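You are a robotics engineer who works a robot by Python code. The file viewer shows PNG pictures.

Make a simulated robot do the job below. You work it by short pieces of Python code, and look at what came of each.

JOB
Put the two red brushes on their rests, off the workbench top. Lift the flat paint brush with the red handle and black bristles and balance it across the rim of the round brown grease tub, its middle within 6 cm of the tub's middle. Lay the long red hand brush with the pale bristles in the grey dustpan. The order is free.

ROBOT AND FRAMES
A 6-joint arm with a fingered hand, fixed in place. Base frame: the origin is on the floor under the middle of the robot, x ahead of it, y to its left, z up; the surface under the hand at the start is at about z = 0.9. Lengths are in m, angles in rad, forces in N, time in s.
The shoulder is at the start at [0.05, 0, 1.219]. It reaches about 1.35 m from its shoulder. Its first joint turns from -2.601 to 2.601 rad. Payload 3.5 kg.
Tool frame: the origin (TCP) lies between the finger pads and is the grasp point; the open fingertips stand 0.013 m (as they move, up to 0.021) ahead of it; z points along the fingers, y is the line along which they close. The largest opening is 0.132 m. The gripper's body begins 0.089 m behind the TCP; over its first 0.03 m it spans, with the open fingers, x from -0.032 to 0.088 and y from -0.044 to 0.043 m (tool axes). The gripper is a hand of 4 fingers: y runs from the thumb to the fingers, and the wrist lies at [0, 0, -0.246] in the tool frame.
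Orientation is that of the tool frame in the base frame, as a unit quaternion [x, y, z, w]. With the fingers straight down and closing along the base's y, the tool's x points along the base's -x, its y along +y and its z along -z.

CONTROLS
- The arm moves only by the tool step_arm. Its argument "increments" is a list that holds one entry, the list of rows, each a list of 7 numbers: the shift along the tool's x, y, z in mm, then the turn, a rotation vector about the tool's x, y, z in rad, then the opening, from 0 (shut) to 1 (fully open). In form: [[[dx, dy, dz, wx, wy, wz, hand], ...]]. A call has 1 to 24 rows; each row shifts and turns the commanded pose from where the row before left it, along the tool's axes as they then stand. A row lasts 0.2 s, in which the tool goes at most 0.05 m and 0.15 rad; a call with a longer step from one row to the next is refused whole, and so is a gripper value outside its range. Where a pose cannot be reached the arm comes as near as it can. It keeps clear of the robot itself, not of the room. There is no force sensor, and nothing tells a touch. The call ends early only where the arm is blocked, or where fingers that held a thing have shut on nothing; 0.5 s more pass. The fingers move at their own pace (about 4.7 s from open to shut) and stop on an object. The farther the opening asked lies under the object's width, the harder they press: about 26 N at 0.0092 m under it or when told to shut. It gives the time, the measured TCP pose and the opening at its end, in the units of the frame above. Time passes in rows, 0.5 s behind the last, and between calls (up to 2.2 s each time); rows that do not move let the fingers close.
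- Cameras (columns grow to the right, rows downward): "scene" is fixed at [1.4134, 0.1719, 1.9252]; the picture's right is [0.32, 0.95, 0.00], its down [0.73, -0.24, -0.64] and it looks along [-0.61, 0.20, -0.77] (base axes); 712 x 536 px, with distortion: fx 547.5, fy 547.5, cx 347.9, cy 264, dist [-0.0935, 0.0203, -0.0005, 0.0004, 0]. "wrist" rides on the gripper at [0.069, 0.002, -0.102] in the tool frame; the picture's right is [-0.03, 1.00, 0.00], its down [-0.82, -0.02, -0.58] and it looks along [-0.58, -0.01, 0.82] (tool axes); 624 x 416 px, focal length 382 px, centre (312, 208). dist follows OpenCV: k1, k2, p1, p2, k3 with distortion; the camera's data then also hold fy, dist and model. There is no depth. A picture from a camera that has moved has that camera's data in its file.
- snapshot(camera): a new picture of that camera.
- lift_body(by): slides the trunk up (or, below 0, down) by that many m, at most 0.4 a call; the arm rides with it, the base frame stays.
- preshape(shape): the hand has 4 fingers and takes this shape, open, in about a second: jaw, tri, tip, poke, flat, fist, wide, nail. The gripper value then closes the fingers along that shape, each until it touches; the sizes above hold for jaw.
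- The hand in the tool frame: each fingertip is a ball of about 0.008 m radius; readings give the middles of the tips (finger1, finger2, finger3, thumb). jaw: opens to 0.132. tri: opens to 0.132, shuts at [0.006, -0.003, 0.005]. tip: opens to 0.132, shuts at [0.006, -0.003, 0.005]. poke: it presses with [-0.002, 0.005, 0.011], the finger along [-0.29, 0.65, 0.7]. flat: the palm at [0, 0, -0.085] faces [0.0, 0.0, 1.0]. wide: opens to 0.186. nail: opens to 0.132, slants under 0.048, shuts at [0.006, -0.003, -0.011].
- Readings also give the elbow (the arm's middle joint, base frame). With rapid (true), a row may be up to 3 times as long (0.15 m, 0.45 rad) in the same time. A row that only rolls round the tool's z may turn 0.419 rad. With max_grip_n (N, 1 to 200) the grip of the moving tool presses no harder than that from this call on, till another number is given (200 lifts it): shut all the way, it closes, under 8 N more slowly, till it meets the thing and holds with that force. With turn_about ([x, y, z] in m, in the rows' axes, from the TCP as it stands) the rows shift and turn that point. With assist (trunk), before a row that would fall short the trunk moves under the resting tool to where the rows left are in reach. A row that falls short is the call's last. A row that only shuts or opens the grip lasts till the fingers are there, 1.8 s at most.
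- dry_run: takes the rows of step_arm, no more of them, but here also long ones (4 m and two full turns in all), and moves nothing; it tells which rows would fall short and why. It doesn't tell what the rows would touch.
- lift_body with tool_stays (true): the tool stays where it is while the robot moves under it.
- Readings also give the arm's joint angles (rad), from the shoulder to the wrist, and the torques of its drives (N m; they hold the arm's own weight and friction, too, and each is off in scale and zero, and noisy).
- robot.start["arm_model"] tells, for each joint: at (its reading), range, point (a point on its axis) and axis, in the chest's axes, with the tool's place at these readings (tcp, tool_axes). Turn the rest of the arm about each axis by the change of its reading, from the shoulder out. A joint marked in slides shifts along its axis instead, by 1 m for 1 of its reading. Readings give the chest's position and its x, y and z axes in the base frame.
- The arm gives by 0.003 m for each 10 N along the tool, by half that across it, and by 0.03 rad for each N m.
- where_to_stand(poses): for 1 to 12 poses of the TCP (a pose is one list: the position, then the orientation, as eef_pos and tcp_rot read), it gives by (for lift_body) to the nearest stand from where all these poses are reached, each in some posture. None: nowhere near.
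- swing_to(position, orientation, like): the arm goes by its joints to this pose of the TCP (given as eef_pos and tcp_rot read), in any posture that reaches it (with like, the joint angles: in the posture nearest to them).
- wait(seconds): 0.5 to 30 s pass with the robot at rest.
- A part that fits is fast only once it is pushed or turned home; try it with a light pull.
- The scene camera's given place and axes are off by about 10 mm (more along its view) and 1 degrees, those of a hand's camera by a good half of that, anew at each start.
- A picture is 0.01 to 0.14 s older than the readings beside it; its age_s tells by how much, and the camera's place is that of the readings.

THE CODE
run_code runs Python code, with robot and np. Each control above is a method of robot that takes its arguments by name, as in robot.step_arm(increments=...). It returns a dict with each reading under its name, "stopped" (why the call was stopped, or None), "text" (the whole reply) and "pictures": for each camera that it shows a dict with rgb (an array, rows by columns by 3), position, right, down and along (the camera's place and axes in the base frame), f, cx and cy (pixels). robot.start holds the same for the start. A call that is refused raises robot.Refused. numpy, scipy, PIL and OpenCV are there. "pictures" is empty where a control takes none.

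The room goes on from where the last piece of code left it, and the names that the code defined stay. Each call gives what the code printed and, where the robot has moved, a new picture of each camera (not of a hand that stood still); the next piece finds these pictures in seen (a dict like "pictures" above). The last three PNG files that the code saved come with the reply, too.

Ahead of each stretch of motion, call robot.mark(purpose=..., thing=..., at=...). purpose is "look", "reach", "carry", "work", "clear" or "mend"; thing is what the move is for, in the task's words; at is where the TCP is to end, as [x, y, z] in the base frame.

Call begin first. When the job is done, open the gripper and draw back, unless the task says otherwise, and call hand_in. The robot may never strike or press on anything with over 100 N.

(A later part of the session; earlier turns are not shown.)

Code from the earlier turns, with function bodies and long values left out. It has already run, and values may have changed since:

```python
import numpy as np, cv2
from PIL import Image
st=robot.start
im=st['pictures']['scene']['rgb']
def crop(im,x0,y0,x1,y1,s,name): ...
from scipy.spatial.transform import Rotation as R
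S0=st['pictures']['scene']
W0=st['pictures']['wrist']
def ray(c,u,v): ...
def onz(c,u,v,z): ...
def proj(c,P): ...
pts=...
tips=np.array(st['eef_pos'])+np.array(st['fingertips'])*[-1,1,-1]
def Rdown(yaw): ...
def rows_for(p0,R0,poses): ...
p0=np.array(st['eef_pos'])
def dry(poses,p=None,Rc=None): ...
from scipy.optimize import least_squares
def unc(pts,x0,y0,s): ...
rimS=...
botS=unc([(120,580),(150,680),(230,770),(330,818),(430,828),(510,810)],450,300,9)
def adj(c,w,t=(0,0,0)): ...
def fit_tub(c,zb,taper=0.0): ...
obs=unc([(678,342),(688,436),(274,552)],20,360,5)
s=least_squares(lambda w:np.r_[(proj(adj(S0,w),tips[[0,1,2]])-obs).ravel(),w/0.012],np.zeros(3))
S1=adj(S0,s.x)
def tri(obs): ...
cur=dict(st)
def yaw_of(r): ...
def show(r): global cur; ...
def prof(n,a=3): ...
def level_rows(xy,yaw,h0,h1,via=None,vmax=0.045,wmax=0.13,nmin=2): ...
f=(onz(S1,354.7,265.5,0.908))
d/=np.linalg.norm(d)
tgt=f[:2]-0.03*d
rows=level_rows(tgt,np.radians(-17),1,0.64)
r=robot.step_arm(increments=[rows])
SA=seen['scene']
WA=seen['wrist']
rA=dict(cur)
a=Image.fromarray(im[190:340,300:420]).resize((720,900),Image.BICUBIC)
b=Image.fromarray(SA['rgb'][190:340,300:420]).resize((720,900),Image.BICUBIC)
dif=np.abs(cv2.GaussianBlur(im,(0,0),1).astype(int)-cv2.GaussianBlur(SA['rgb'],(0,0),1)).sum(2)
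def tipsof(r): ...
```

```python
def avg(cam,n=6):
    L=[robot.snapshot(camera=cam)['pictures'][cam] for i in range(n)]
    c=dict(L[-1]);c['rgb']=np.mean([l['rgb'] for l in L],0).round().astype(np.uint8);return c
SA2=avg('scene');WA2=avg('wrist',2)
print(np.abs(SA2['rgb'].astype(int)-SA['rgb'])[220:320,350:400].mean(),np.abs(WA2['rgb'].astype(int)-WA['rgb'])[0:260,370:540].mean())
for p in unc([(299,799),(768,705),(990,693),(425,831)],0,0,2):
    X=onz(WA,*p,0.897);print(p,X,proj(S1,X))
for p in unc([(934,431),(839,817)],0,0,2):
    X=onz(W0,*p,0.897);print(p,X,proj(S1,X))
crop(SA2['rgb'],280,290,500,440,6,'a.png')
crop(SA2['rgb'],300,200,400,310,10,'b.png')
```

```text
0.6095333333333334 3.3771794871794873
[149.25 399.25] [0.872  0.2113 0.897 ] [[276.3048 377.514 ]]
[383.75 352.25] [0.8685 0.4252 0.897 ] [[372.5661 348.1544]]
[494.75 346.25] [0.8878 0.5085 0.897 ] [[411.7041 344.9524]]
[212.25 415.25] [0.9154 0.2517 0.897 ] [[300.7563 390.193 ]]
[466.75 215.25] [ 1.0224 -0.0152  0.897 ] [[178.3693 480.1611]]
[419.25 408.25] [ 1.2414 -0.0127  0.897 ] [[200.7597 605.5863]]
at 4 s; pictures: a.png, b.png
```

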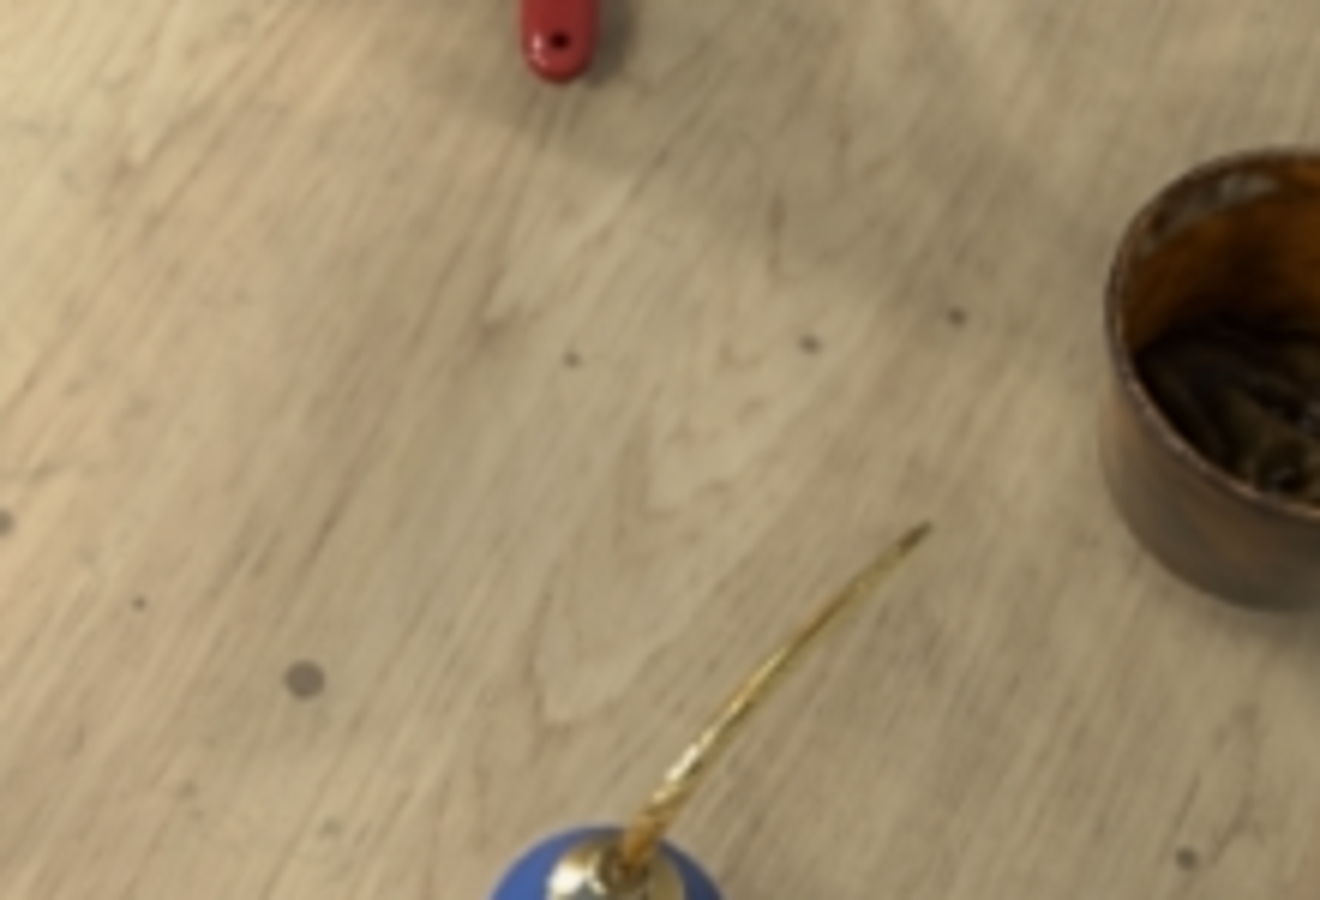

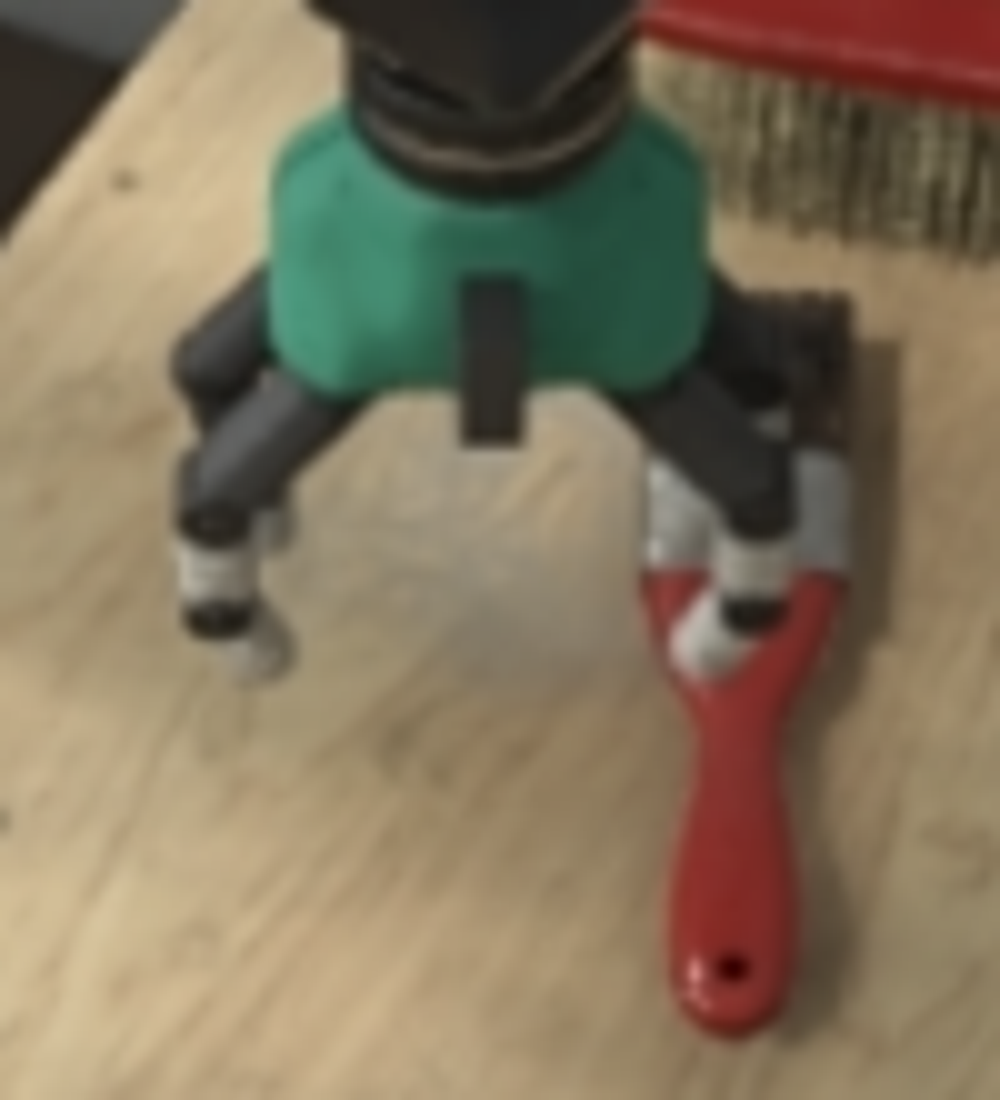

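```python
def tool(r): return np.array(r['eef_pos']),R.from_quat(r['tcp_rot'])
pT,RT=tool(st)
Mpos=RT.inv().apply(W0['position']-pT);Mrot=RT.inv()*R.from_matrix(np.c_[W0['right'],W0['down'],W0['along']])
pT,RT=tool(rA);Mpos2=RT.inv().apply(WA['position']-pT);print(Mpos,Mpos2)
Mpos=np.array([0.0695,0.0018,-0.1028])
def fk(r):
    j=r['joint angles'];rad=0.91530+(j[2]+j[3]-0.43528)
    return np.array([0.05+rad*np.cos(-j[0]),rad*np.sin(-j[0]),r['chest position'][2]-0.2463]),-(j[0]+j[6])-np.pi/2
print(fk(st),fk(rA))
def tool_best(r):
    p,y=fk(r);return (p+np.array(r['eef_pos']))/2,Rdown((y*2+yaw_of(r))/3)
VIEWS={'0':(W0,*tool_best(st)),'A':(WA,*tool_best(rA))}
def wcam(name,x,dv=np.zeros(6)):
    c,p,Rt=VIEWS[name];p=p+dv[:3];Rt=R.from_rotvec(dv[3:])*Rt
    M=(Rt*R.from_rotvec(x[6:9])*Mrot).as_matrix();c=dict(c)
    c.update(position=p+Rt.apply(Mpos+x[9:12]),right=M[:,0],down=M[:,1],along=M[:,2],f=381.5*(1+x[13]));return c
def scam(x):
    c=adj(S0,x[:3],x[3:6]);c['f']=c['fy']=547.5*(1+x[14]);return c
u2=lambda p:unc([p],0,0,2)[0]
uk=lambda p:unc([p],280,290,6)[0]
KN=[{'S':unc([(799,608)],20,360,5)[0],'0':u2((934,431))},
 {'S':uk((0,522)),'A':u2((299,799))},{'S':uk((571,359)),'A':u2((768,705))},{'S':uk((809,344)),'A':u2((991,693))},{'S':uk((139,603)),'A':u2((425,832))}]
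FREE=[{'S':unc([(732,967)],300,200,10)[0],'A':u2((821,474))}]
def nomtips(w): 
    y=w/2+0.008;return np.array([[0.018,y,0.005],[-0.018,y,0.005],[-0.018,-y,0.005],[0.018,-y,0.005]])
TIPW=[('A',nomtips(0.0843),unc([(930,257),(886,442),(349,458),(296,275)],0,0,2)),('0',nomtips(0.132),unc([(1083,256),(1016,442),(223,461),(143,279)],0,0,2))]
TIPS=[('0',nomtips(0.132)[:3],obs),('A',nomtips(0.0843)[1:],unc([(705,650),(260,650),(260,522)],300,200,10))]
def BA():
    names=list(VIEWS);nv=len(names)
    X0=np.r_[np.zeros(12),0.897,0,0,0,np.zeros(6*nv)]
    cams0={n:wcam(n,X0) for n in names};cams0['S']=S1
    for k in KN: n=list(k)[0];X0=np.r_[X0,onz(cams0[n],*k[n],0.897)[:2]]
    for k in FREE: X0=np.r_[X0,tri([(cams0[n],k[n]) for n in k])[0]]
    def res(x):
        dv={n:x[16+6*i:22+6*i] for i,n in enumerate(names)}
        cams={n:wcam(n,x,dv[n]) for n in names};cams['S']=scam(x)
        o=[x[:3]/0.014,x[3:6]/0.01,x[6:9]/0.009,x[9:12]/0.005,x[13:15]/0.005,[x[15]/0.001]]
        for n in names:o+=[dv[n][:3]/0.0006,dv[n][3:]/0.0015]
        i=16+6*nv
        for k in KN:
            P=np.r_[x[i:i+2],x[12]];i+=2
            for n in k:o.append((proj(cams[n],P)[0]-k[n])/(0.3 if n=='S' else 0.6))
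        for k in FREE:
            P=x[i:i+3];i+=3
            for n in k:o.append((proj(cams[n],P)[0]-k[n])/(0.5 if n=='S' else 1.0))
        for n,T,uv in TIPW:
            _,p,Rt=VIEWS[n];T=T-np.sign(T)*[0,x[15],0];o.append((proj(wcam(n,x),p+Rt.apply(T))-uv).ravel()/2.0)
        for n,T,uv in TIPS:
            _,p,Rt=VIEWS[n];T=T-np.sign(T)*[0,x[15],0];o.append((proj(cams['S'],p+dv[n][:3]+Rt.apply(T))-uv).ravel()/0.7)
        return np.concatenate(o)
    s=least_squares(res,X0,x_scale=0.01);C=np.linalg.inv(s.jac.T@s.jac);x=s.x
    print('x',x[:16],'\nsd',np.sqrt(np.diag(C))[:16],'cost',s.cost,len(s.fun)-len(x),'max',np.abs(s.fun).max())
    cams={n:wcam(n,x,x[16+6*i:22+6*i]) for i,n in enumerate(names)};cams['S']=scam(x)
    print('free',x[len(x)-3*len(FREE):].reshape(-1,3))
    return x,cams,s
X,CAM,sol=BA();zb=X[12]
for z in [zb+0.008,zb+0.014]:
    a=onz(CAM['A'],*u2((807,6)),z);b=onz(CAM['A'],*u2((1062,17)),z);h=onz(CAM['A'],*u2((821,474)),z);e=onz(CAM['A'],*u2((812,500)),z)
    print(z,a,b,np.linalg.norm(a-b),h,e,np.degrees(np.arctan2(*(h-(a+b)/2)[1::-1])))
    for p in [(643,570),(850,572),(850,453),(850,292),(732,967),(730,1037)]: print('   ',p,onz(CAM['S'],*unc([p],300,200,10)[0],z))
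```

```text
[ 0.0704  0.0023 -0.1033] [ 0.0693  0.0005 -0.104 ]
(array([ 0.96  , -0.1051,  0.9728]), 0.00020367320510339404) (array([0.6638, 0.4345, 0.9728]), -0.29179632679489664)
x [ 0.0084 -0.017   0.0038  0.0027  0.0002  0.0009 -0.0075  0.0029  0.0001
 -0.0014  0.0007 -0.0037  0.8996 -0.0001 -0.0007  0.0003] 
sd [0.0058 0.0061 0.0032 0.0065 0.0074 0.0055 0.0034 0.0058 0.0027 0.0009
 0.0006 0.001  0.0012 0.0044 0.0044 0.0004] cost 6.350166468284934 38 max 1.2112553052379833
free [[0.7467 0.4676 0.9144]]
0.9075619814803327 [0.6313 0.4861 0.9076] [0.6495 0.5347 0.9076] 0.05188526731276348 [0.7528 0.468  0.9076] [0.7619 0.4637 0.9076] -20.693141790552176
    (643, 570) [0.624  0.4902 0.9076]
    (850, 572) [0.6399 0.5379 0.9076]
    (850, 453) [0.604  0.5516 0.9076]
    (850, 292) [0.5532 0.5708 0.9076]
    (732, 967) [0.7421 0.4702 0.9076]
    (730, 1037) [0.7603 0.4631 0.9076]
0.9135619814803327 [0.6302 0.4851 0.9136] [0.6477 0.532  0.9136] 0.050070108923308876 [0.7474 0.4676 0.9136] [0.7563 0.4635 0.9136] -20.69314179055214
    (643, 570) [0.6286 0.4883 0.9136]
    (850, 572) [0.6444 0.5358 0.9136]
    (850, 453) [0.6088 0.5493 0.9136]
    (850, 292) [0.5583 0.5685 0.9136]
    (732, 967) [0.7461 0.4684 0.9136]
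    (730, 1037) [0.7642 0.4614 0.9136]
at 4 s; pictures: none, as the robot has not moved
```

```python
g=np.array([0.6190,0.5172]);yawg=np.radians(-21)
rows=level_rows(g,yawg,0.64,0.55,nmin=4);print(len(rows))
robot.mark(purpose='reach',thing='flat paint brush with the red handle',at=[float(g[0]),float(g[1]),0.915])
r=robot.step_arm(increments=[rows]);show(r);print(fk(r))
```

```text
4
{'stopped': None, 'time_s': 5.4, 'eef_pos': [0.618, 0.516, 0.9738], 'tcp_rot': [0.185, 0.983, -0.003, 0.001], 'width': 0.0724, 'fingertips': [[0.0182, 0.0432, 0.0047], [-0.0183, 0.0441, 0.0054], [-0.0185, -0.0436, 0.005], [0.018, -0.0444, 0.0057]], 'joint angles': [-0.74, 0.0, 0.115, 0.173, -0.007, -1.573, -0.459], 'joint torques': [0.48, 0.04, -0.25, -0.39, 0.12, 0.04, -0.07], 'trunk travel left (down, up)': [-0.884, 0.086], 'chest position': [-0.0002, -0.0006, 1.2191]} yaw -21.32
(array([0.6172, 0.5179, 0.9728]), -0.3717963267948965)
at 5 s; pictures: scene, wrist
```

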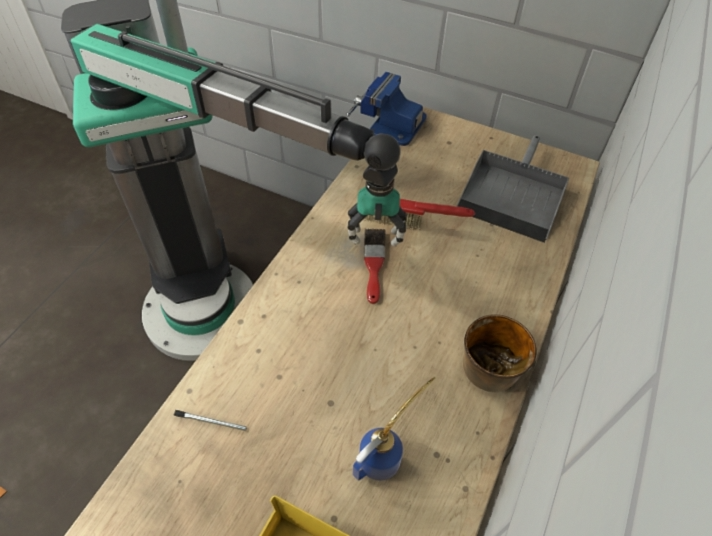

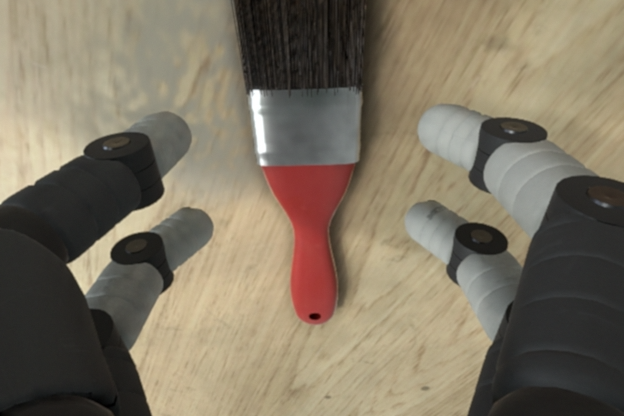

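```python
sn=robot.snapshot(camera='wrist');print(sn.keys(),sn['text'])
WB=sn['pictures']['wrist'];SB=seen['scene'];rB=dict(cur)
print({k:v for k,v in WB.items() if k!='rgb'})
print({k:v for k,v in seen['wrist'].items() if k!='rgb'})
crop(WB['rgb'],0,0,624,416,2,'a.png')
crop(avg('scene')['rgb'],330,200,430,310,10,'b.png')
```

```text
dict_keys(['stopped', 'text', 'taken', 'pictures']) taken
{'position': array([0.5552, 0.5445, 1.0742]), 'right': array([ 0.3882,  0.9216, -0.0057]), 'down': array([ 0.7514, -0.3129,  0.5809]), 'along': array([ 0.5335, -0.2298, -0.8139]), 'f': 381.5, 'cx': 312.0, 'cy': 208.0, 'age_s': 0.046}
{'position': array([0.5552, 0.5445, 1.0742]), 'right': array([ 0.3882,  0.9216, -0.0057]), 'down': array([ 0.7514, -0.3129,  0.5809]), 'along': array([ 0.5335, -0.2298, -0.8139]), 'f': 381.5, 'cx': 312.0, 'cy': 208.0, 'age_s': 0.046}
at 5 s; pictures: a.png, b.png
```

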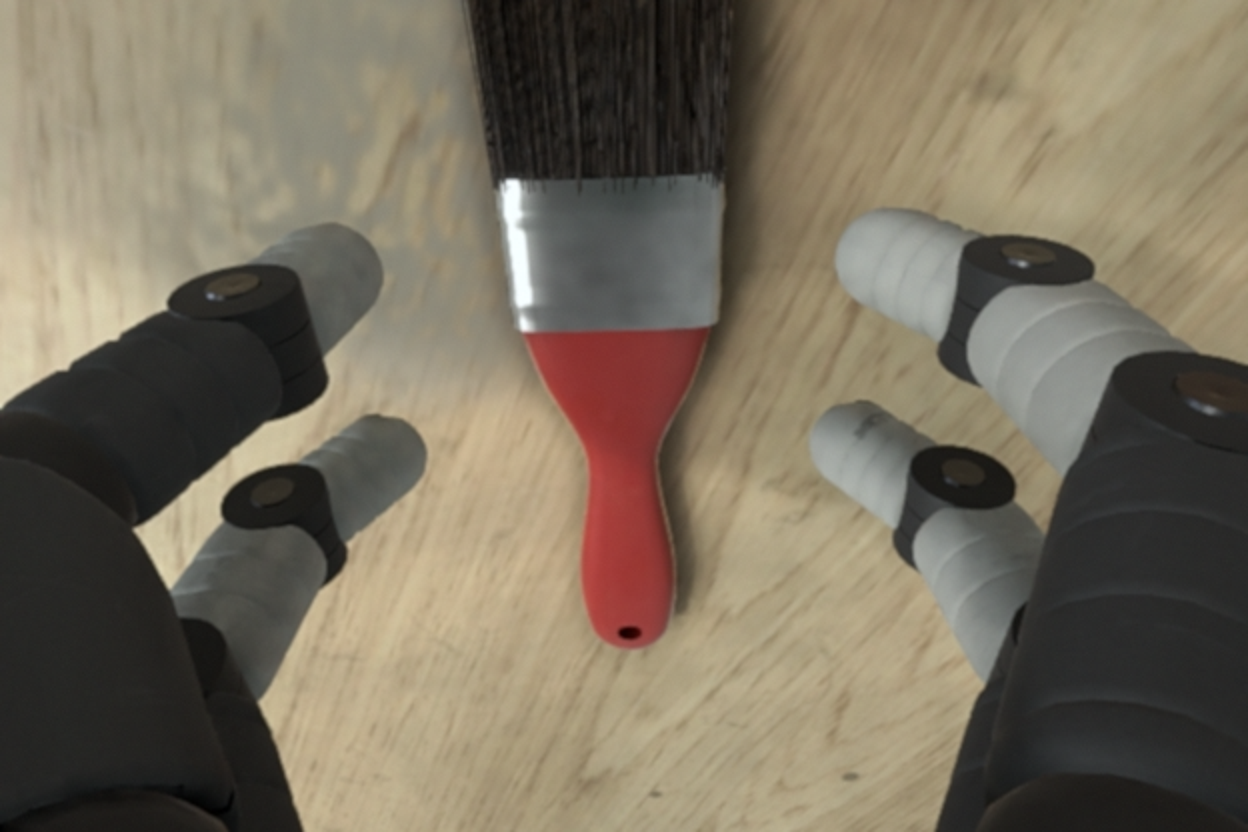

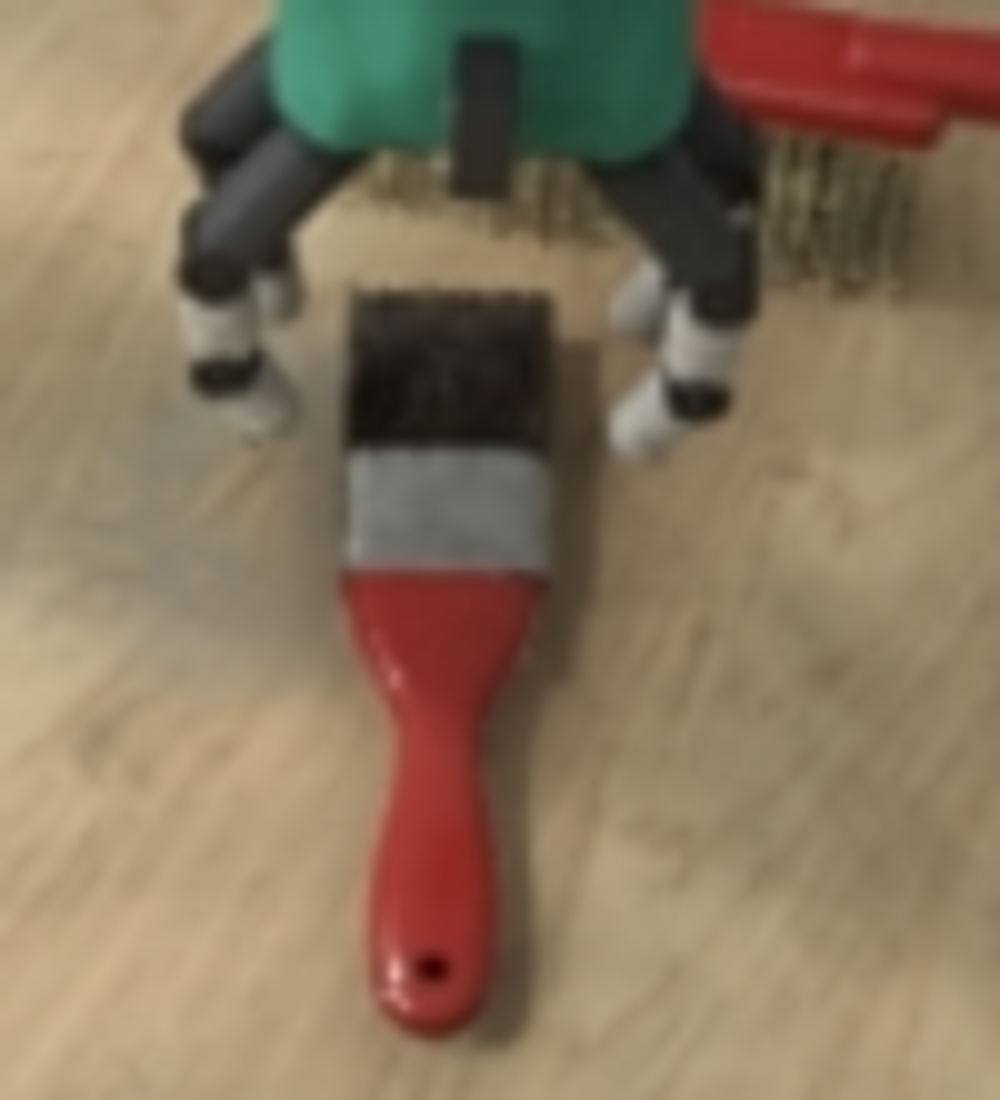

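```python
AM=st['arm_model']
def fkfull(r):
    p=np.array(AM['tcp']);Q=R.from_matrix(np.array(AM['tool_axes']).T)
    for i in reversed(range(7)):
        d=r['joint angles'][i]-AM['at'][i];ax=np.array(AM['axis'][i]);pt=np.array(AM['point'][i])
        if np.linalg.norm(ax)==0: continue
        if AM['slides'][i]: p=p+ax*d
        else: T=R.from_rotvec(ax*d);p=pt+T.apply(p-pt);Q=T*Q
    return p+[0,0,r['chest position'][2]],Q
def tool_best(r):
    p,Q=fkfull(r);p2,Q2=tool(r)
    return (p+p2)/2,R.concatenate([Q,Q2]).mean(weights=[2,1])
for rr in(st,rA,rB): p,Q=fkfull(rr);p2,Q2=tool(rr);print(p-p2,(Q*Q2.inv()).as_rotvec())
VIEWS={'0':(W0,*tool_best(st)),'A':(WA,*tool_best(rA)),'B':(WB,*tool_best(rB))}
KN[2]['B']=u2((655,794));KN[3]['B']=u2((850,776));FREE[0]['B']=u2((629,632))
TIPS.append(('B',nomtips(0.0724),unc([(641,303),(645,428),(268,405),(272,287)],330,200,10)))
TIPW.append(('B',nomtips(0.0724),unc([(888,259),(851,442),(385,457),(331,274)],0,0,2)))
X,CAM,sol=BA();zb=X[12]
_,pB,RB=VIEWS['B'];print(pB)
for p in [(499,181),(725,176),(518,332),(718,325),(629,632),(630,648)]:
    P=onz(CAM['B'],*u2(p),0.912);print(p,P,RB.inv().apply(P-pB))
print(tri([(CAM['A'],u2((935,11))),(CAM['B'],u2((618,331))),(CAM['S'],unc([(447,570)],330,200,10)[0])]))
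```

```text
[ 0.0008 -0.0012  0.0015] [0.0001 0.0002 0.0002]
[-0.0005 -0.0004  0.0005] [ 0.0019 -0.0001  0.0013]
[-0.0001  0.0002 -0.001 ] [-0.0003 -0.0022  0.0002]
x [ 0.0075 -0.0193  0.0053  0.0001  0.0014  0.0015 -0.008   0.0022 -0.0002
 -0.0015  0.0007 -0.0034  0.8996  0.0001  0.0003  0.0005] 
sd [0.0055 0.0055 0.0028 0.0061 0.0072 0.0053 0.003  0.0053 0.0023 0.0008
 0.0005 0.0009 0.0011 0.0043 0.0044 0.0003] cost 11.012468356652926 60 max 1.3814344068198063
free [[0.7465 0.4668 0.9143]]
[0.618  0.5161 0.9733]
(499, 181) [0.5961 0.4979 0.912 ] [ 0.014  -0.0246  0.0614]
(725, 176) [0.6144 0.5443 0.912 ] [0.0138 0.0253 0.0611]
(518, 332) [0.6316 0.4843 0.912 ] [-0.024  -0.0244  0.0615]
(718, 325) [0.6491 0.5309 0.912 ] [-0.0234  0.0254  0.0613]
(629, 632) [0.7489 0.4655 0.912 ] [-0.14    0.0008  0.0619]
(630, 648) [0.7568 0.4626 0.912 ] [-0.1485  0.0009  0.062 ]
(array([0.6388, 0.5084, 0.916 ]), [array([ 4. , -0.3]), array([ 0.1, -0.4]), array([-0.6,  0.2])])
at 5 s; pictures: none, as the robot has not moved
```

```python
r=robot.lift_body(by=-0.058);show(r)
```

```text
{'stopped': None, 'time_s': 6.7, 'eef_pos': [0.6194, 0.5159, 0.9156], 'tcp_rot': [0.185, 0.983, -0.002, 0.0], 'width': 0.0725, 'fingertips': [[0.0182, 0.0432, 0.0047], [-0.0183, 0.0441, 0.0054], [-0.0185, -0.0436, 0.005], [0.018, -0.0444, 0.0057]], 'joint angles': [-0.738, 0.0, 0.115, 0.173, -0.003, -1.573, -0.461], 'joint torques': [-0.38, 0.04, 0.19, -0.21, -0.07, -0.13, 0.01], 'trunk travel left (down, up)': [-0.826, 0.144], 'chest position': [-0.0004, 0.0008, 1.1612]} yaw -21.32
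at 7 s; pictures: scene, wrist
```

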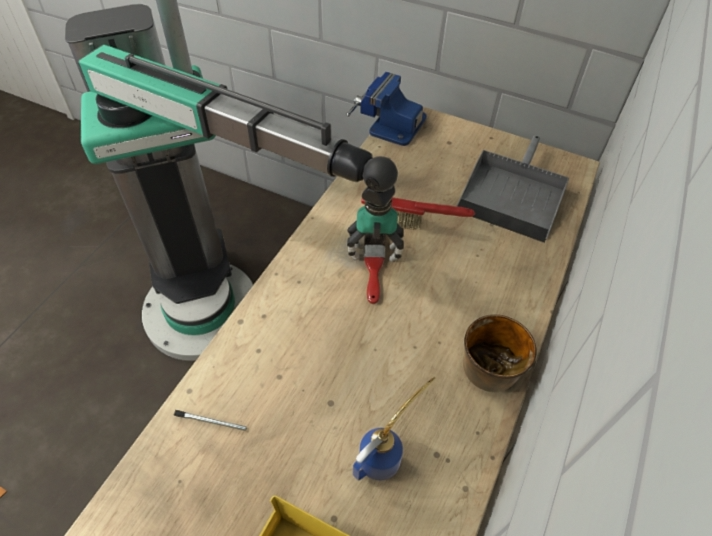

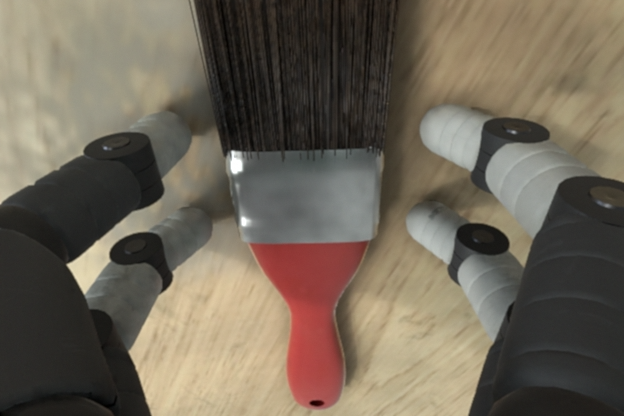

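```python
WC=seen['wrist'];rC=dict(cur);VIEWS['C']=(WC,*tool_best(rC));c=wcam('C',X);_,pC,RC=VIEWS['C']
for p in [(226,153),(383,150),(243,243),(375,238)]:
    P=onz(c,*p,0.913);print(p,P,RC.inv().apply(P-pC))
print(tri([(c,(316.3,403)),(CAM['A'],u2((821,474))),(CAM['B'],u2((629,632)))]))
r=robot.step_arm(increments=[[[-3,0,0,0,0,0,0.5],[0,0,0,0,0,0,0.0]]],max_grip_n=15);show(r)
```

```text
(226, 153) [0.5973 0.4974 0.913 ] [ 0.0134 -0.0251  0.0023]
(383, 150) [0.6156 0.5433 0.913 ] [0.013  0.0244 0.0021]
(243, 243) [0.6322 0.4843 0.913 ] [-0.0239 -0.0246  0.0024]
(375, 238) [0.6491 0.5302 0.913 ] [-0.023   0.0244  0.0022]
(array([0.7462, 0.4667, 0.9145]), [array([0., 0.]), array([-0.2, -0.3]), array([0.2, 0.2])])
{'stopped': None, 'time_s': 8.5, 'eef_pos': [0.6226, 0.5148, 0.9143], 'tcp_rot': [0.185, 0.983, -0.002, 0.0], 'width': 0.0458, 'fingertips': [[0.0173, 0.0314, 0.0054], [-0.0178, 0.031, 0.0053], [-0.0179, -0.03, 0.0053], [0.0169, -0.0298, 0.0049]], 'joint angles': [-0.735, 0.0, 0.117, 0.175, -0.003, -1.573, -0.464], 'joint torques': [0.32, 0.04, 0.25, 0.23, 0.03, -0.05, -0.02], 'trunk travel left (down, up)': [-0.826, 0.144], 'chest position': [-0.0003, 0.0008, 1.1612]} yaw -21.32
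at 9 s; pictures: scene, wrist
```

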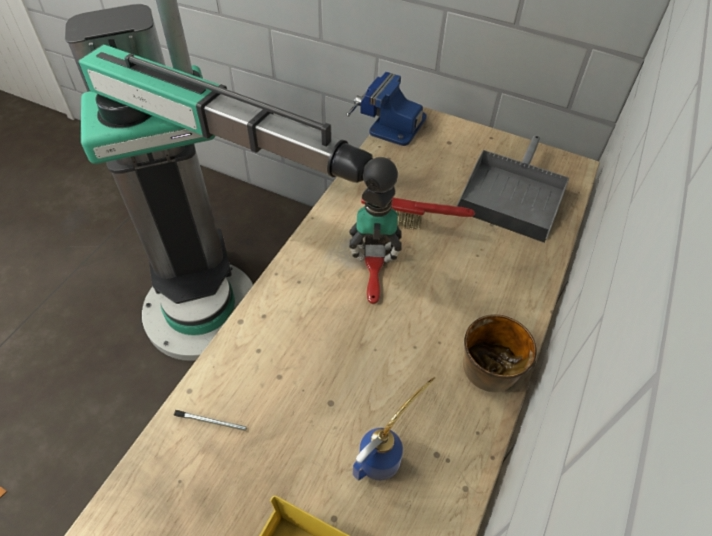

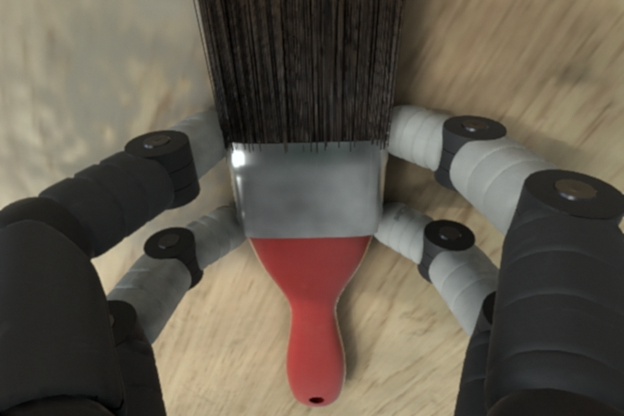

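```python
WD=seen['wrist'];rD=dict(cur)
S=CAM['S']
for t in(0,0.003,0.006,0.009,0.012): print(t,fit_tub(S,0.9,t))
for z in(0.95,1.0,1.05,1.1,1.15): print('spout',onz(S,434,378,z))
print('can',onz(S,381,455,0.94))
print('back edge',onz(S,598,160,.9),onz(S,*unc([(640,985)],450,300,9)[0],.9),onz(S,*unc([(955,10)],450,300,9)[0],.9),onz(S,478,535,.9))
robot.mark(purpose='carry',thing='flat paint brush onto the rim of the grease tub',at=[0.94,0.66,1.0])
r=robot.lift_body(by=0.125);show(r)
```

```text
0 (array([0.973 , 0.6612, 0.0746, 0.9607]), np.float64(0.0018287983104337351))
0.003 (array([0.9756, 0.6582, 0.0742, 0.9667]), np.float64(0.0015556218646312482))
0.006 (array([0.9783, 0.6551, 0.0737, 0.9726]), np.float64(0.0012629911536510548))
0.009 (array([0.981 , 0.6521, 0.0733, 0.9786]), np.float64(0.0009661459343905472))
0.012 (array([0.9837, 0.649 , 0.0729, 0.9846]), np.float64(0.0007238699282843834))
spout [0.9945 0.5047 0.95  ]
spout [1.0159 0.4878 1.    ]
spout [1.0374 0.4708 1.05  ]
spout [1.0588 0.4538 1.1   ]
spout [1.0803 0.4369 1.15  ]
can [1.1039 0.3529 0.94  ]
back edge [0.4782 1.2741 0.9   ] [1.093  0.6612 0.9   ] [0.8805 0.8738 0.9   ] [1.2821 0.4724 0.9   ]
{'stopped': None, 'time_s': 10.3, 'eef_pos': [0.6221, 0.514, 1.0419], 'tcp_rot': [0.185, 0.983, -0.002, 0.002], 'width': 0.0458, 'fingertips': [[0.0173, 0.0314, 0.0054], [-0.0178, 0.031, 0.0053], [-0.0179, -0.03, 0.0053], [0.0169, -0.0298, 0.0049]], 'joint angles': [-0.735, 0.0, 0.117, 0.175, -0.003, -1.573, -0.466], 'joint torques': [0.2, 0.03, 0.22, 0.15, 0.01, 0.01, -0.02], 'trunk travel left (down, up)': [-0.951, 0.019], 'chest position': [-0.0004, -0.0016, 1.2875]} yaw -21.32
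at 10 s; pictures: scene, wrist
```

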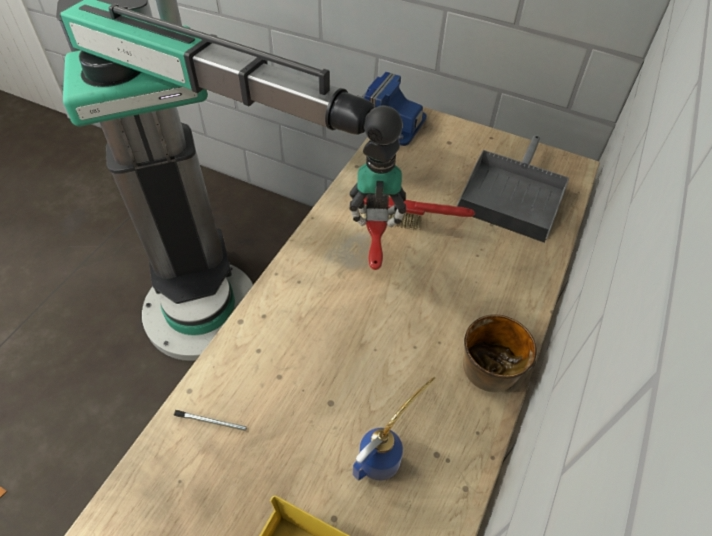

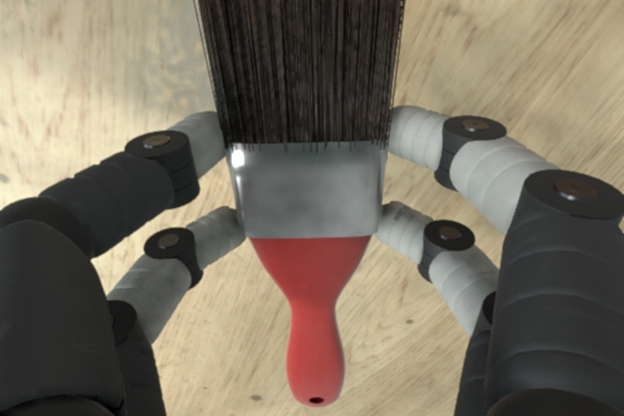

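```python
WE=seen['wrist'];rE=dict(cur);VIEWS['E']=(WE,*tool_best(rE))
for t in(0.012,0.015,0.018,0.021,0.025): print(t,fit_tub(S,0.9,t))
SE=avg('scene',10)
def overlay(c,img,x0,y0,x1,y1,s,curves,name,gamma=1.0):
    I=np.array(Image.fromarray((255*(img[y0:y1,x0:x1]/255.)**gamma).astype(np.uint8)).resize(((x1-x0)*s,(y1-y0)*s),Image.BICUBIC)).copy()
    for P in curves:
        for q in (proj(c,P)+0.5-[x0,y0])*s-0.5:
            if np.abs(q).max()<1e4: cv2.circle(I,(int(round(q[0])),int(round(q[1]))),2,(0,255,0),-1)
    Image.fromarray(I).save(name)
def circ(x,y,r_,z,n=40): a=np.linspace(0,2*np.pi,n,endpoint=False);return np.c_[x+r_*np.cos(a),y+r_*np.sin(a),np.full(n,z)]
x=fit_tub(S,0.9,0.014)[0]
overlay(S,SE['rgb'],450,300,560,410,9,[circ(*x),circ(x[0],x[1],x[2]-0.014,0.9)],'a.png',0.7)
```

```text
0.012 (array([0.9837, 0.649 , 0.0729, 0.9846]), np.float64(0.0007238699282843834))
0.015 (array([0.9864, 0.6459, 0.0726, 0.9906]), np.float64(0.0006999561814937066))
0.018 (array([0.989 , 0.6428, 0.0723, 0.9965]), np.float64(0.0009984663449419463))
0.021 (array([0.9915, 0.6399, 0.072 , 1.0021]), np.float64(0.0015032021904578911))
0.025 (array([0.9947, 0.6361, 0.0719, 1.0092]), np.float64(0.002362696760725271))
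at 10 s; pictures: a.png
```

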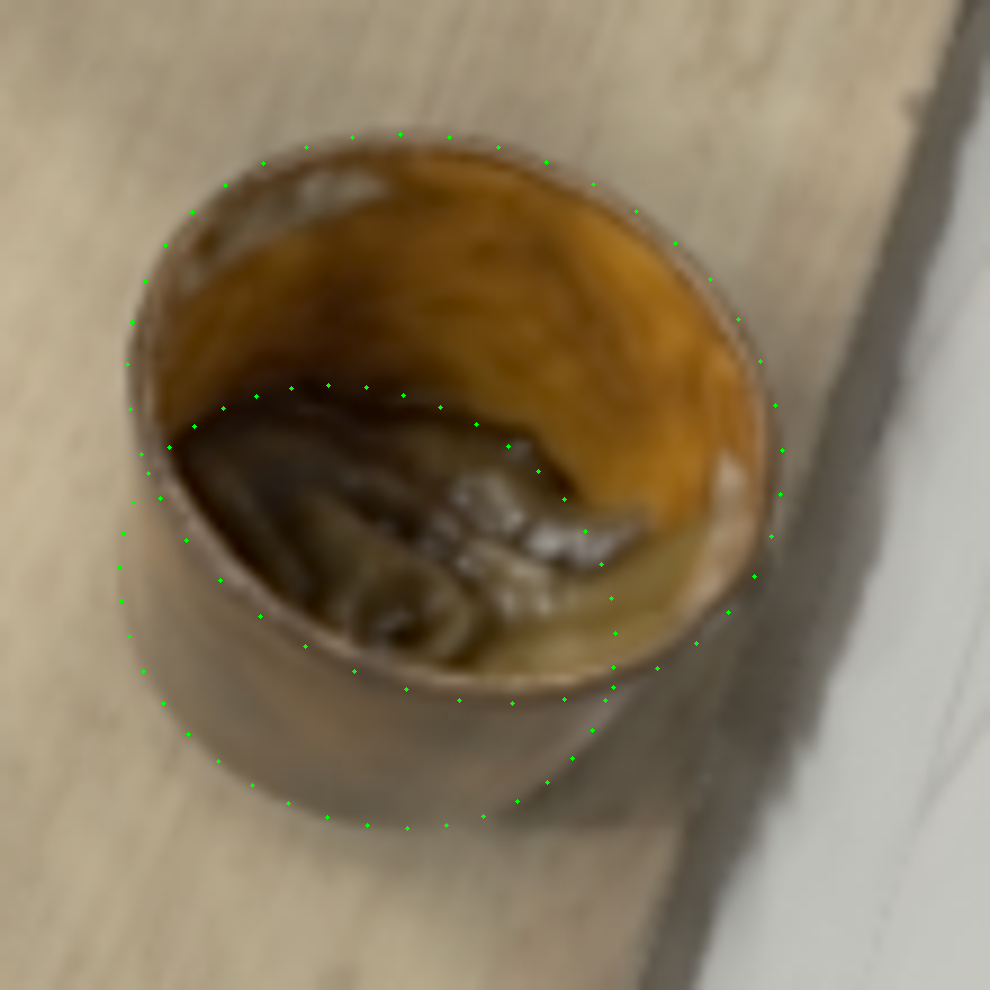

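```python
tub=np.array([0.9855,0.647]);yawp=np.radians(-9)
tp=tub-0.044*np.array([np.cos(yawp),np.sin(yawp)]);print(tp,np.linalg.norm(tp-[0.05,0]))
rows=level_rows(tp,yawp,0,0,vmax=0.035);print(len(rows))
t=robot.dry_run(increments=[rows])['text'];print(t)
if t.startswith('every'):
    robot.mark(purpose='carry',thing='flat paint brush onto the rim of the grease tub',at=[float(tp[0]),float(tp[1]),1.004])
    r=robot.step_arm(increments=[rows]);show(r)
```

```text
[0.942  0.6539] 1.106029632401581
13
every row is in reach
fingertips at the last pose, as now bent (base frame): [[0.928, 0.689, 1.034], [0.964, 0.683, 1.034], [0.954, 0.623, 1.034], [0.919, 0.629, 1.034]]
{'stopped': None, 'time_s': 13.3, 'eef_pos': [0.9418, 0.6552, 1.0413], 'tcp_rot': [0.08, 0.997, 0.004, -0.001], 'width': 0.0458, 'fingertips': [[0.0173, 0.0314, 0.0054], [-0.0178, 0.031, 0.0053], [-0.0179, -0.03, 0.0053], [0.0169, -0.0298, 0.0049]], 'joint angles': [-0.634, 0.0, 0.307, 0.318, 0.005, -1.567, -0.778], 'joint torques': [-0.29, 0.03, 0.01, -0.13, -0.03, 0.07, 0.0], 'trunk travel left (down, up)': [-0.951, 0.019], 'chest position': [-0.0001, 0.0012, 1.287]} yaw -9.18
at 13 s; pictures: scene, wrist
```

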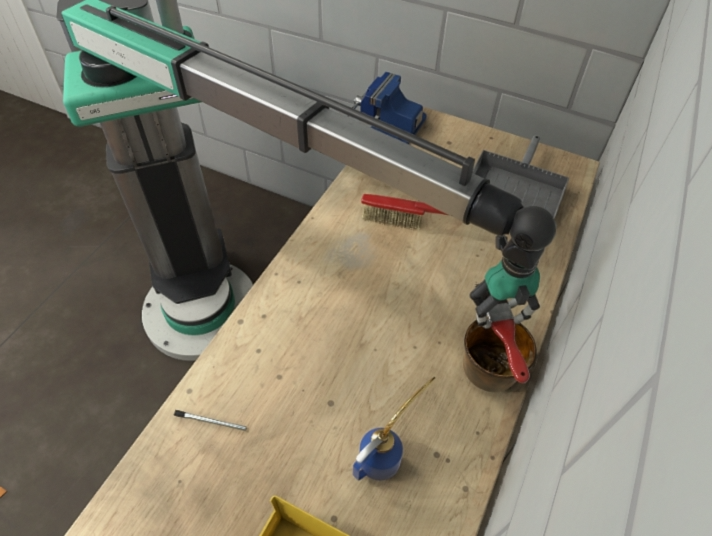

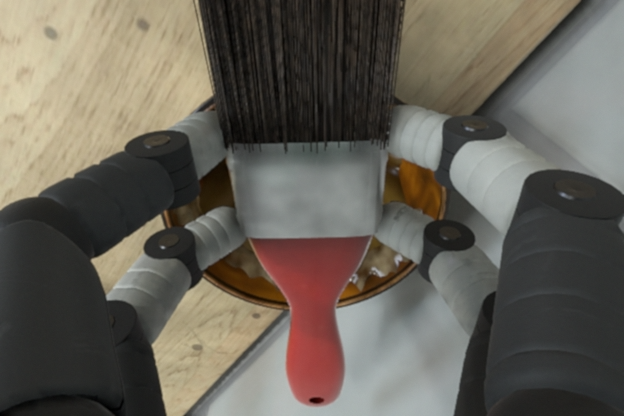

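```python
WF=avg('wrist',3);SF=avg('scene');rF=dict(cur);VIEWS['F']=(WF,*tool_best(rF));c=wcam('F',X)
overlay(c,WF['rgb'],140,70,480,330,4,[circ(*x)],'a.png',0.8)
crop(WF['rgb'],0,0,624,416,2,'b.png')
crop(SF['rgb'],455,270,555,400,9,'c.png')
for p in [(51,33),(143,24),(197,348)]: print(p,proj(S,onz(c,*p,0.9)))
print(uk((809,344)),uk((956,317)),uk((1186,858)))
print(proj(S,onz(wcam('E',X),256,398,0.9)),proj(S,onz(wcam('E',X),378,397,0.9)))
```

```text
(51, 33) [[414.4889 346.9015]]
(143, 24) [[438.9511 342.1404]]
(197, 348) [[465.9895 488.7677]]
[414.4167 346.9167] [438.9167 342.4167] [477.25   432.5833]
[[331.2981 403.189 ]] [[406.0475 408.5667]]
at 13 s; pictures: a.png, b.png, c.png
```

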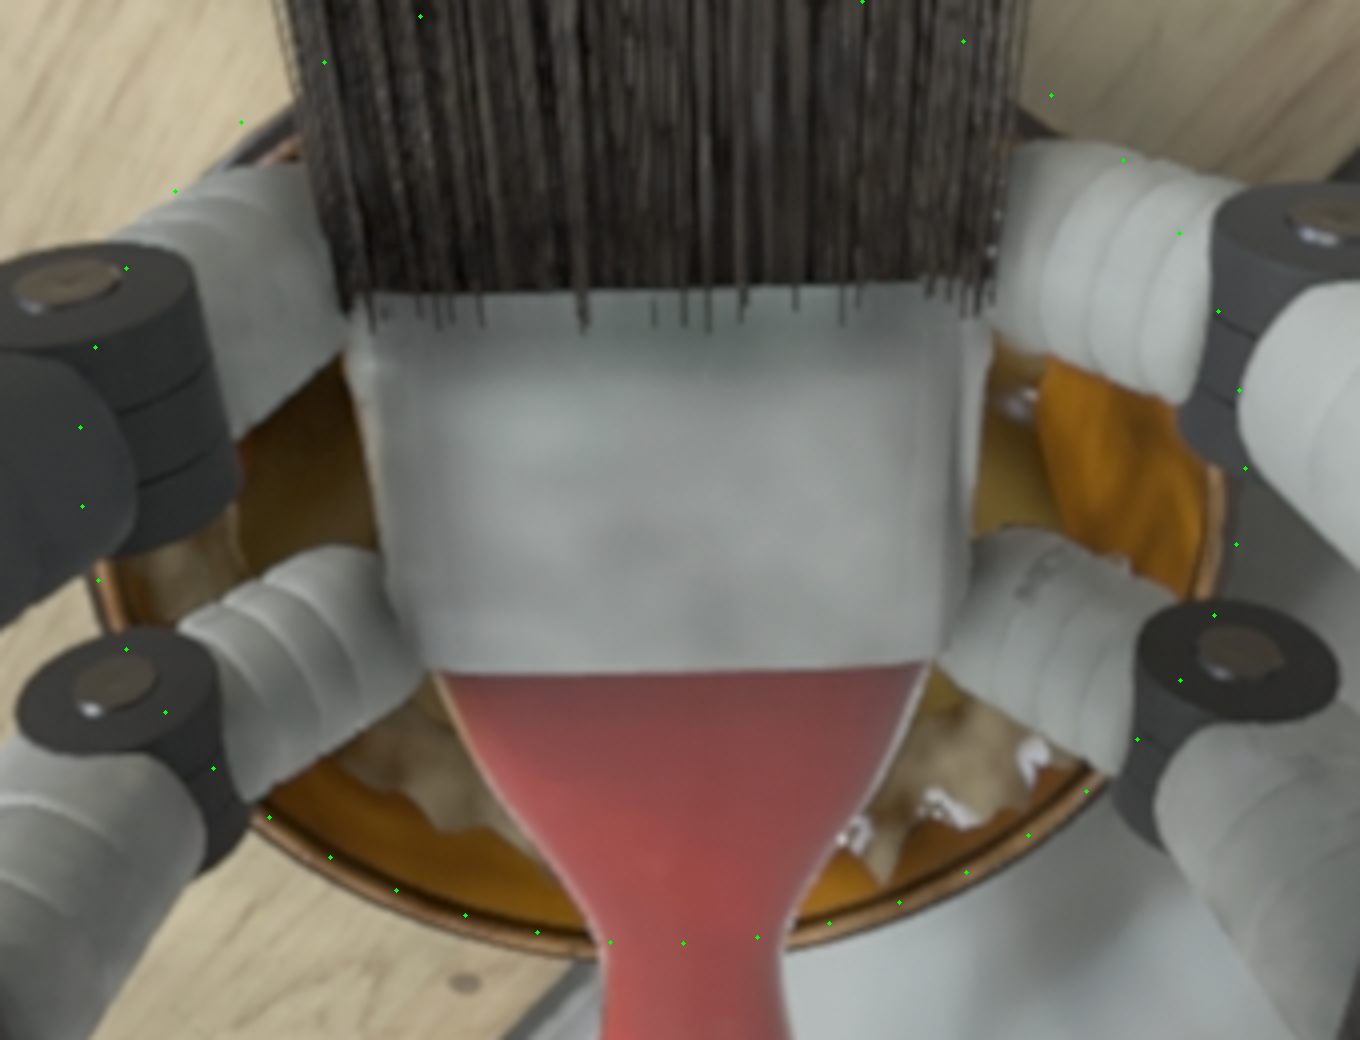

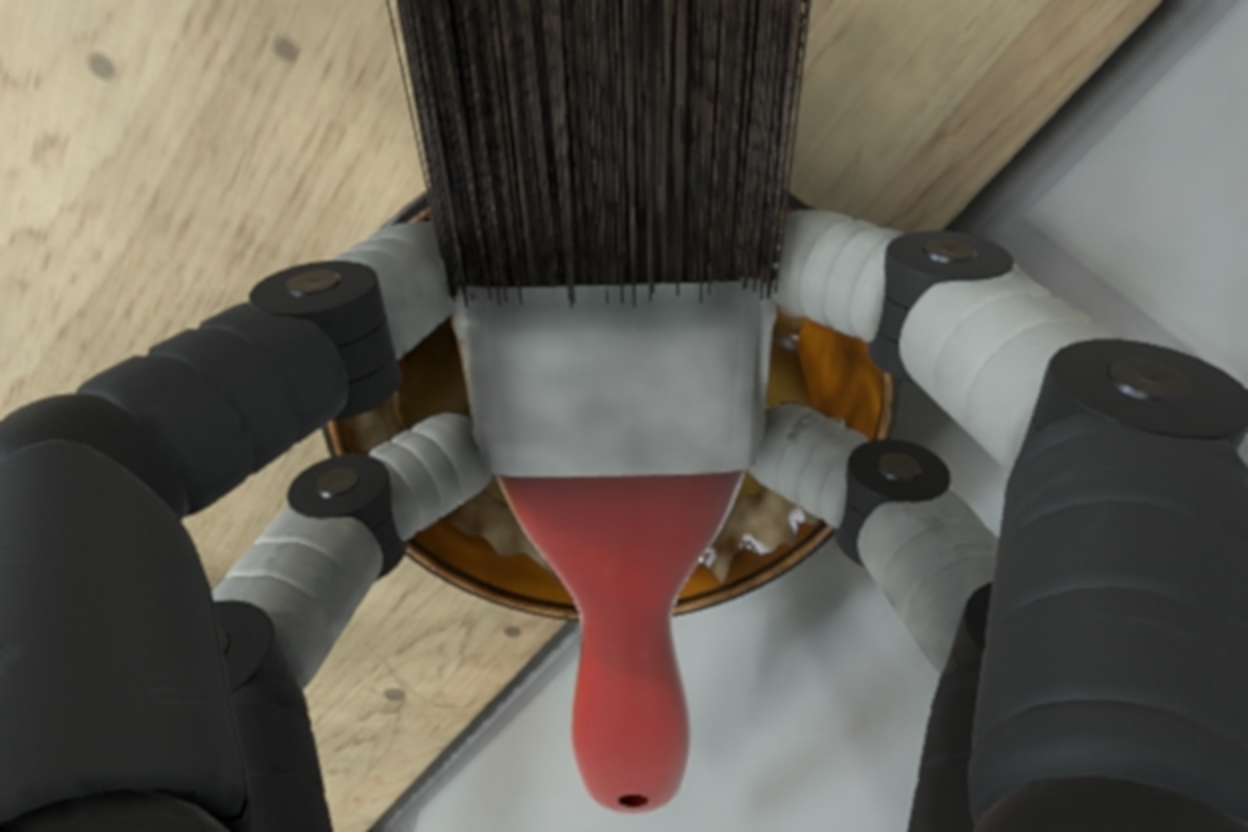

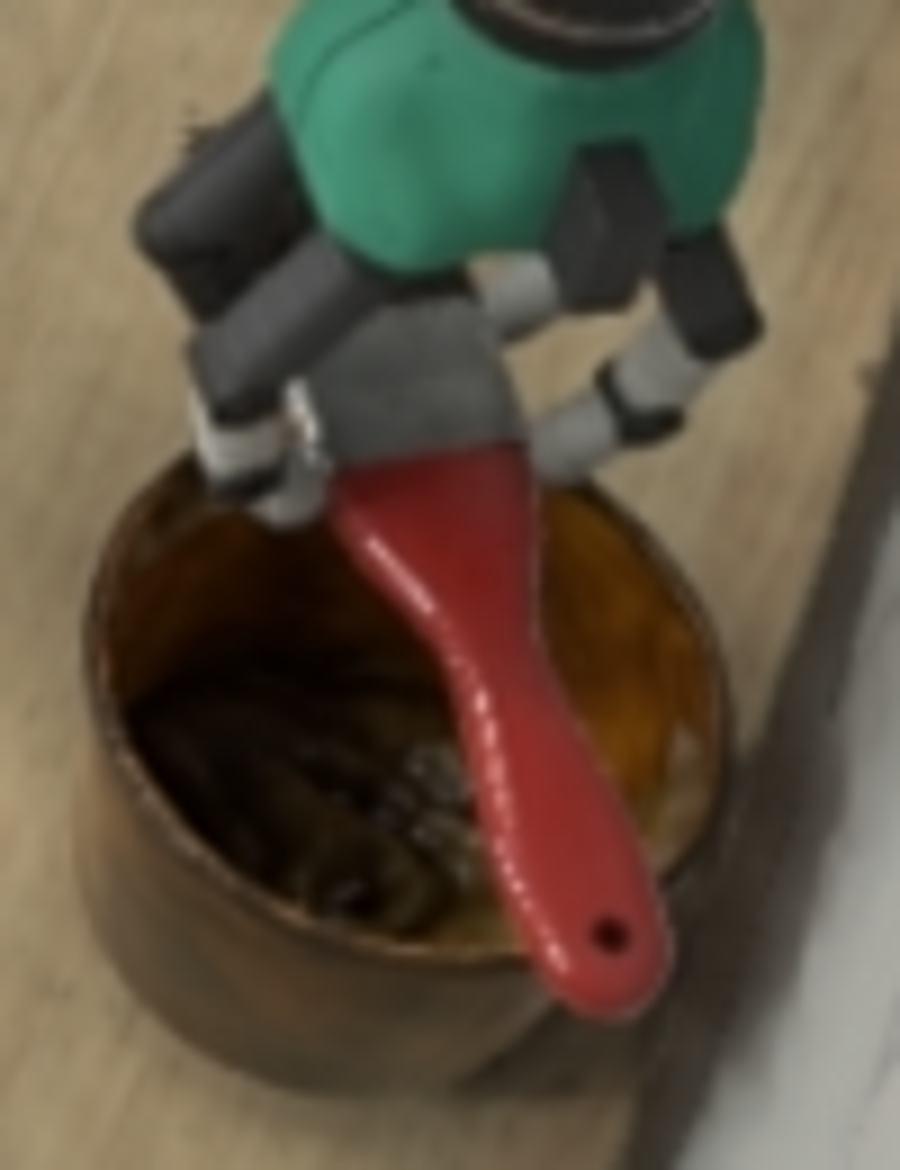

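```python
KN[3]['F']=u2((102,66));KN.append({'S':uk((956,317)),'F':u2((286,48))});KN.append({'S':uk((304,680)),'E':np.array([256,398.])})
FREE[0]['C']=np.array([316.3,403])
X,CAM,sol=BA();S=CAM['S']
rimF=unc([(225,163),(290,108),(1025,108),(1060,135),(86,575),(105,628),(255,835),(340,890),(450,937),(590,963),(800,952),(900,922),(1000,875),(1100,798),(1222,590),(1230,500)],140,70,4)
def res(x):
    a=[(np.linalg.norm(onz(S,*p,x[3])[:2]-x[:2])-x[2]-x[4])/0.001 for p in rimS]
    b=[(np.linalg.norm(onz(CAM['F'],*p,x[3])[:2]-x[:2])-x[2])/0.0006 for p in rimF]
    return a+b+[x[4]/0.001]
s=least_squares(res,[*x,0]);TUB=s.x[:4];print(s.x,s.fun.round(1))
print(VIEWS['F'][1],tool_best(rD)[0],VIEWS['C'][1])
for n in 'CF': print(VIEWS[n][2].apply([-1,0,0]),VIEWS[n][2].apply([0,1,0]))
print(tri([(S,unc([(609,935)],455,270,9)[0]),(CAM['F'],u2((633,800)))]))
```

```text
x [ 0.0069 -0.0192  0.0058  0.0004  0.0022  0.0017 -0.0076  0.0026  0.0012
 -0.0016  0.0009 -0.0035  0.8996  0.0002  0.0005  0.0005] 
sd [0.0054 0.0051 0.0026 0.0058 0.007  0.0051 0.0026 0.0033 0.0019 0.0007
 0.0005 0.0008 0.0008 0.0042 0.0044 0.0003] cost 12.567842935124734 68 max 1.3691769664123432
free [[0.7464 0.4667 0.9144]]
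[0.987  0.6457 0.0721 0.9919 0.0003] [ 0.1  0.1  0.8  1.2  0.7 -1.6 -1.5 -1.1  0.4  0.2  0.5 -0.4  0.6  0.5
 -0.4  0.2  1.   0.8 -1.  -1.6 -0.   0.1  0.7  0.1  0.5  0.2  0.6  0.5
 -0.4 -1.4  0.3]
[0.9411 0.6557 1.041 ] [0.6227 0.5158 0.9146] [0.6188 0.5159 0.9153]
[ 0.9316 -0.3634  0.0013] [ 0.3634  0.9316 -0.0035]
[ 0.9873 -0.1586 -0.0015] [0.1586 0.9873 0.0068]
(array([1.0752, 0.6337, 1.0379]), [array([ 0.6, -0.1]), array([-1.6, -0.7])])
at 13 s; pictures: none, as the robot has not moved
```

```python
robot.mark(purpose='carry',thing='flat paint brush onto the rim of the grease tub',at=[0.942,0.654,1.008])
r=robot.lift_body(by=-0.033);show(r)
```

```text
{'stopped': None, 'time_s': 14.3, 'eef_pos': [0.9401, 0.6546, 1.0076], 'tcp_rot': [0.08, 0.997, 0.0, -0.002], 'width': 0.0462, 'fingertips': [[0.0173, 0.0314, 0.0054], [-0.0178, 0.031, 0.0053], [-0.0179, -0.03, 0.0053], [0.0169, -0.0298, 0.0049]], 'joint angles': [-0.634, 0.0, 0.309, 0.318, 0.002, -1.573, -0.778], 'joint torques': [0.51, 0.04, -0.27, -0.32, -0.01, -0.05, -0.05], 'trunk travel left (down, up)': [-0.918, 0.052], 'chest position': [-0.0002, 0.0001, 1.2536]} yaw -9.18
at 14 s; pictures: scene, wrist
```

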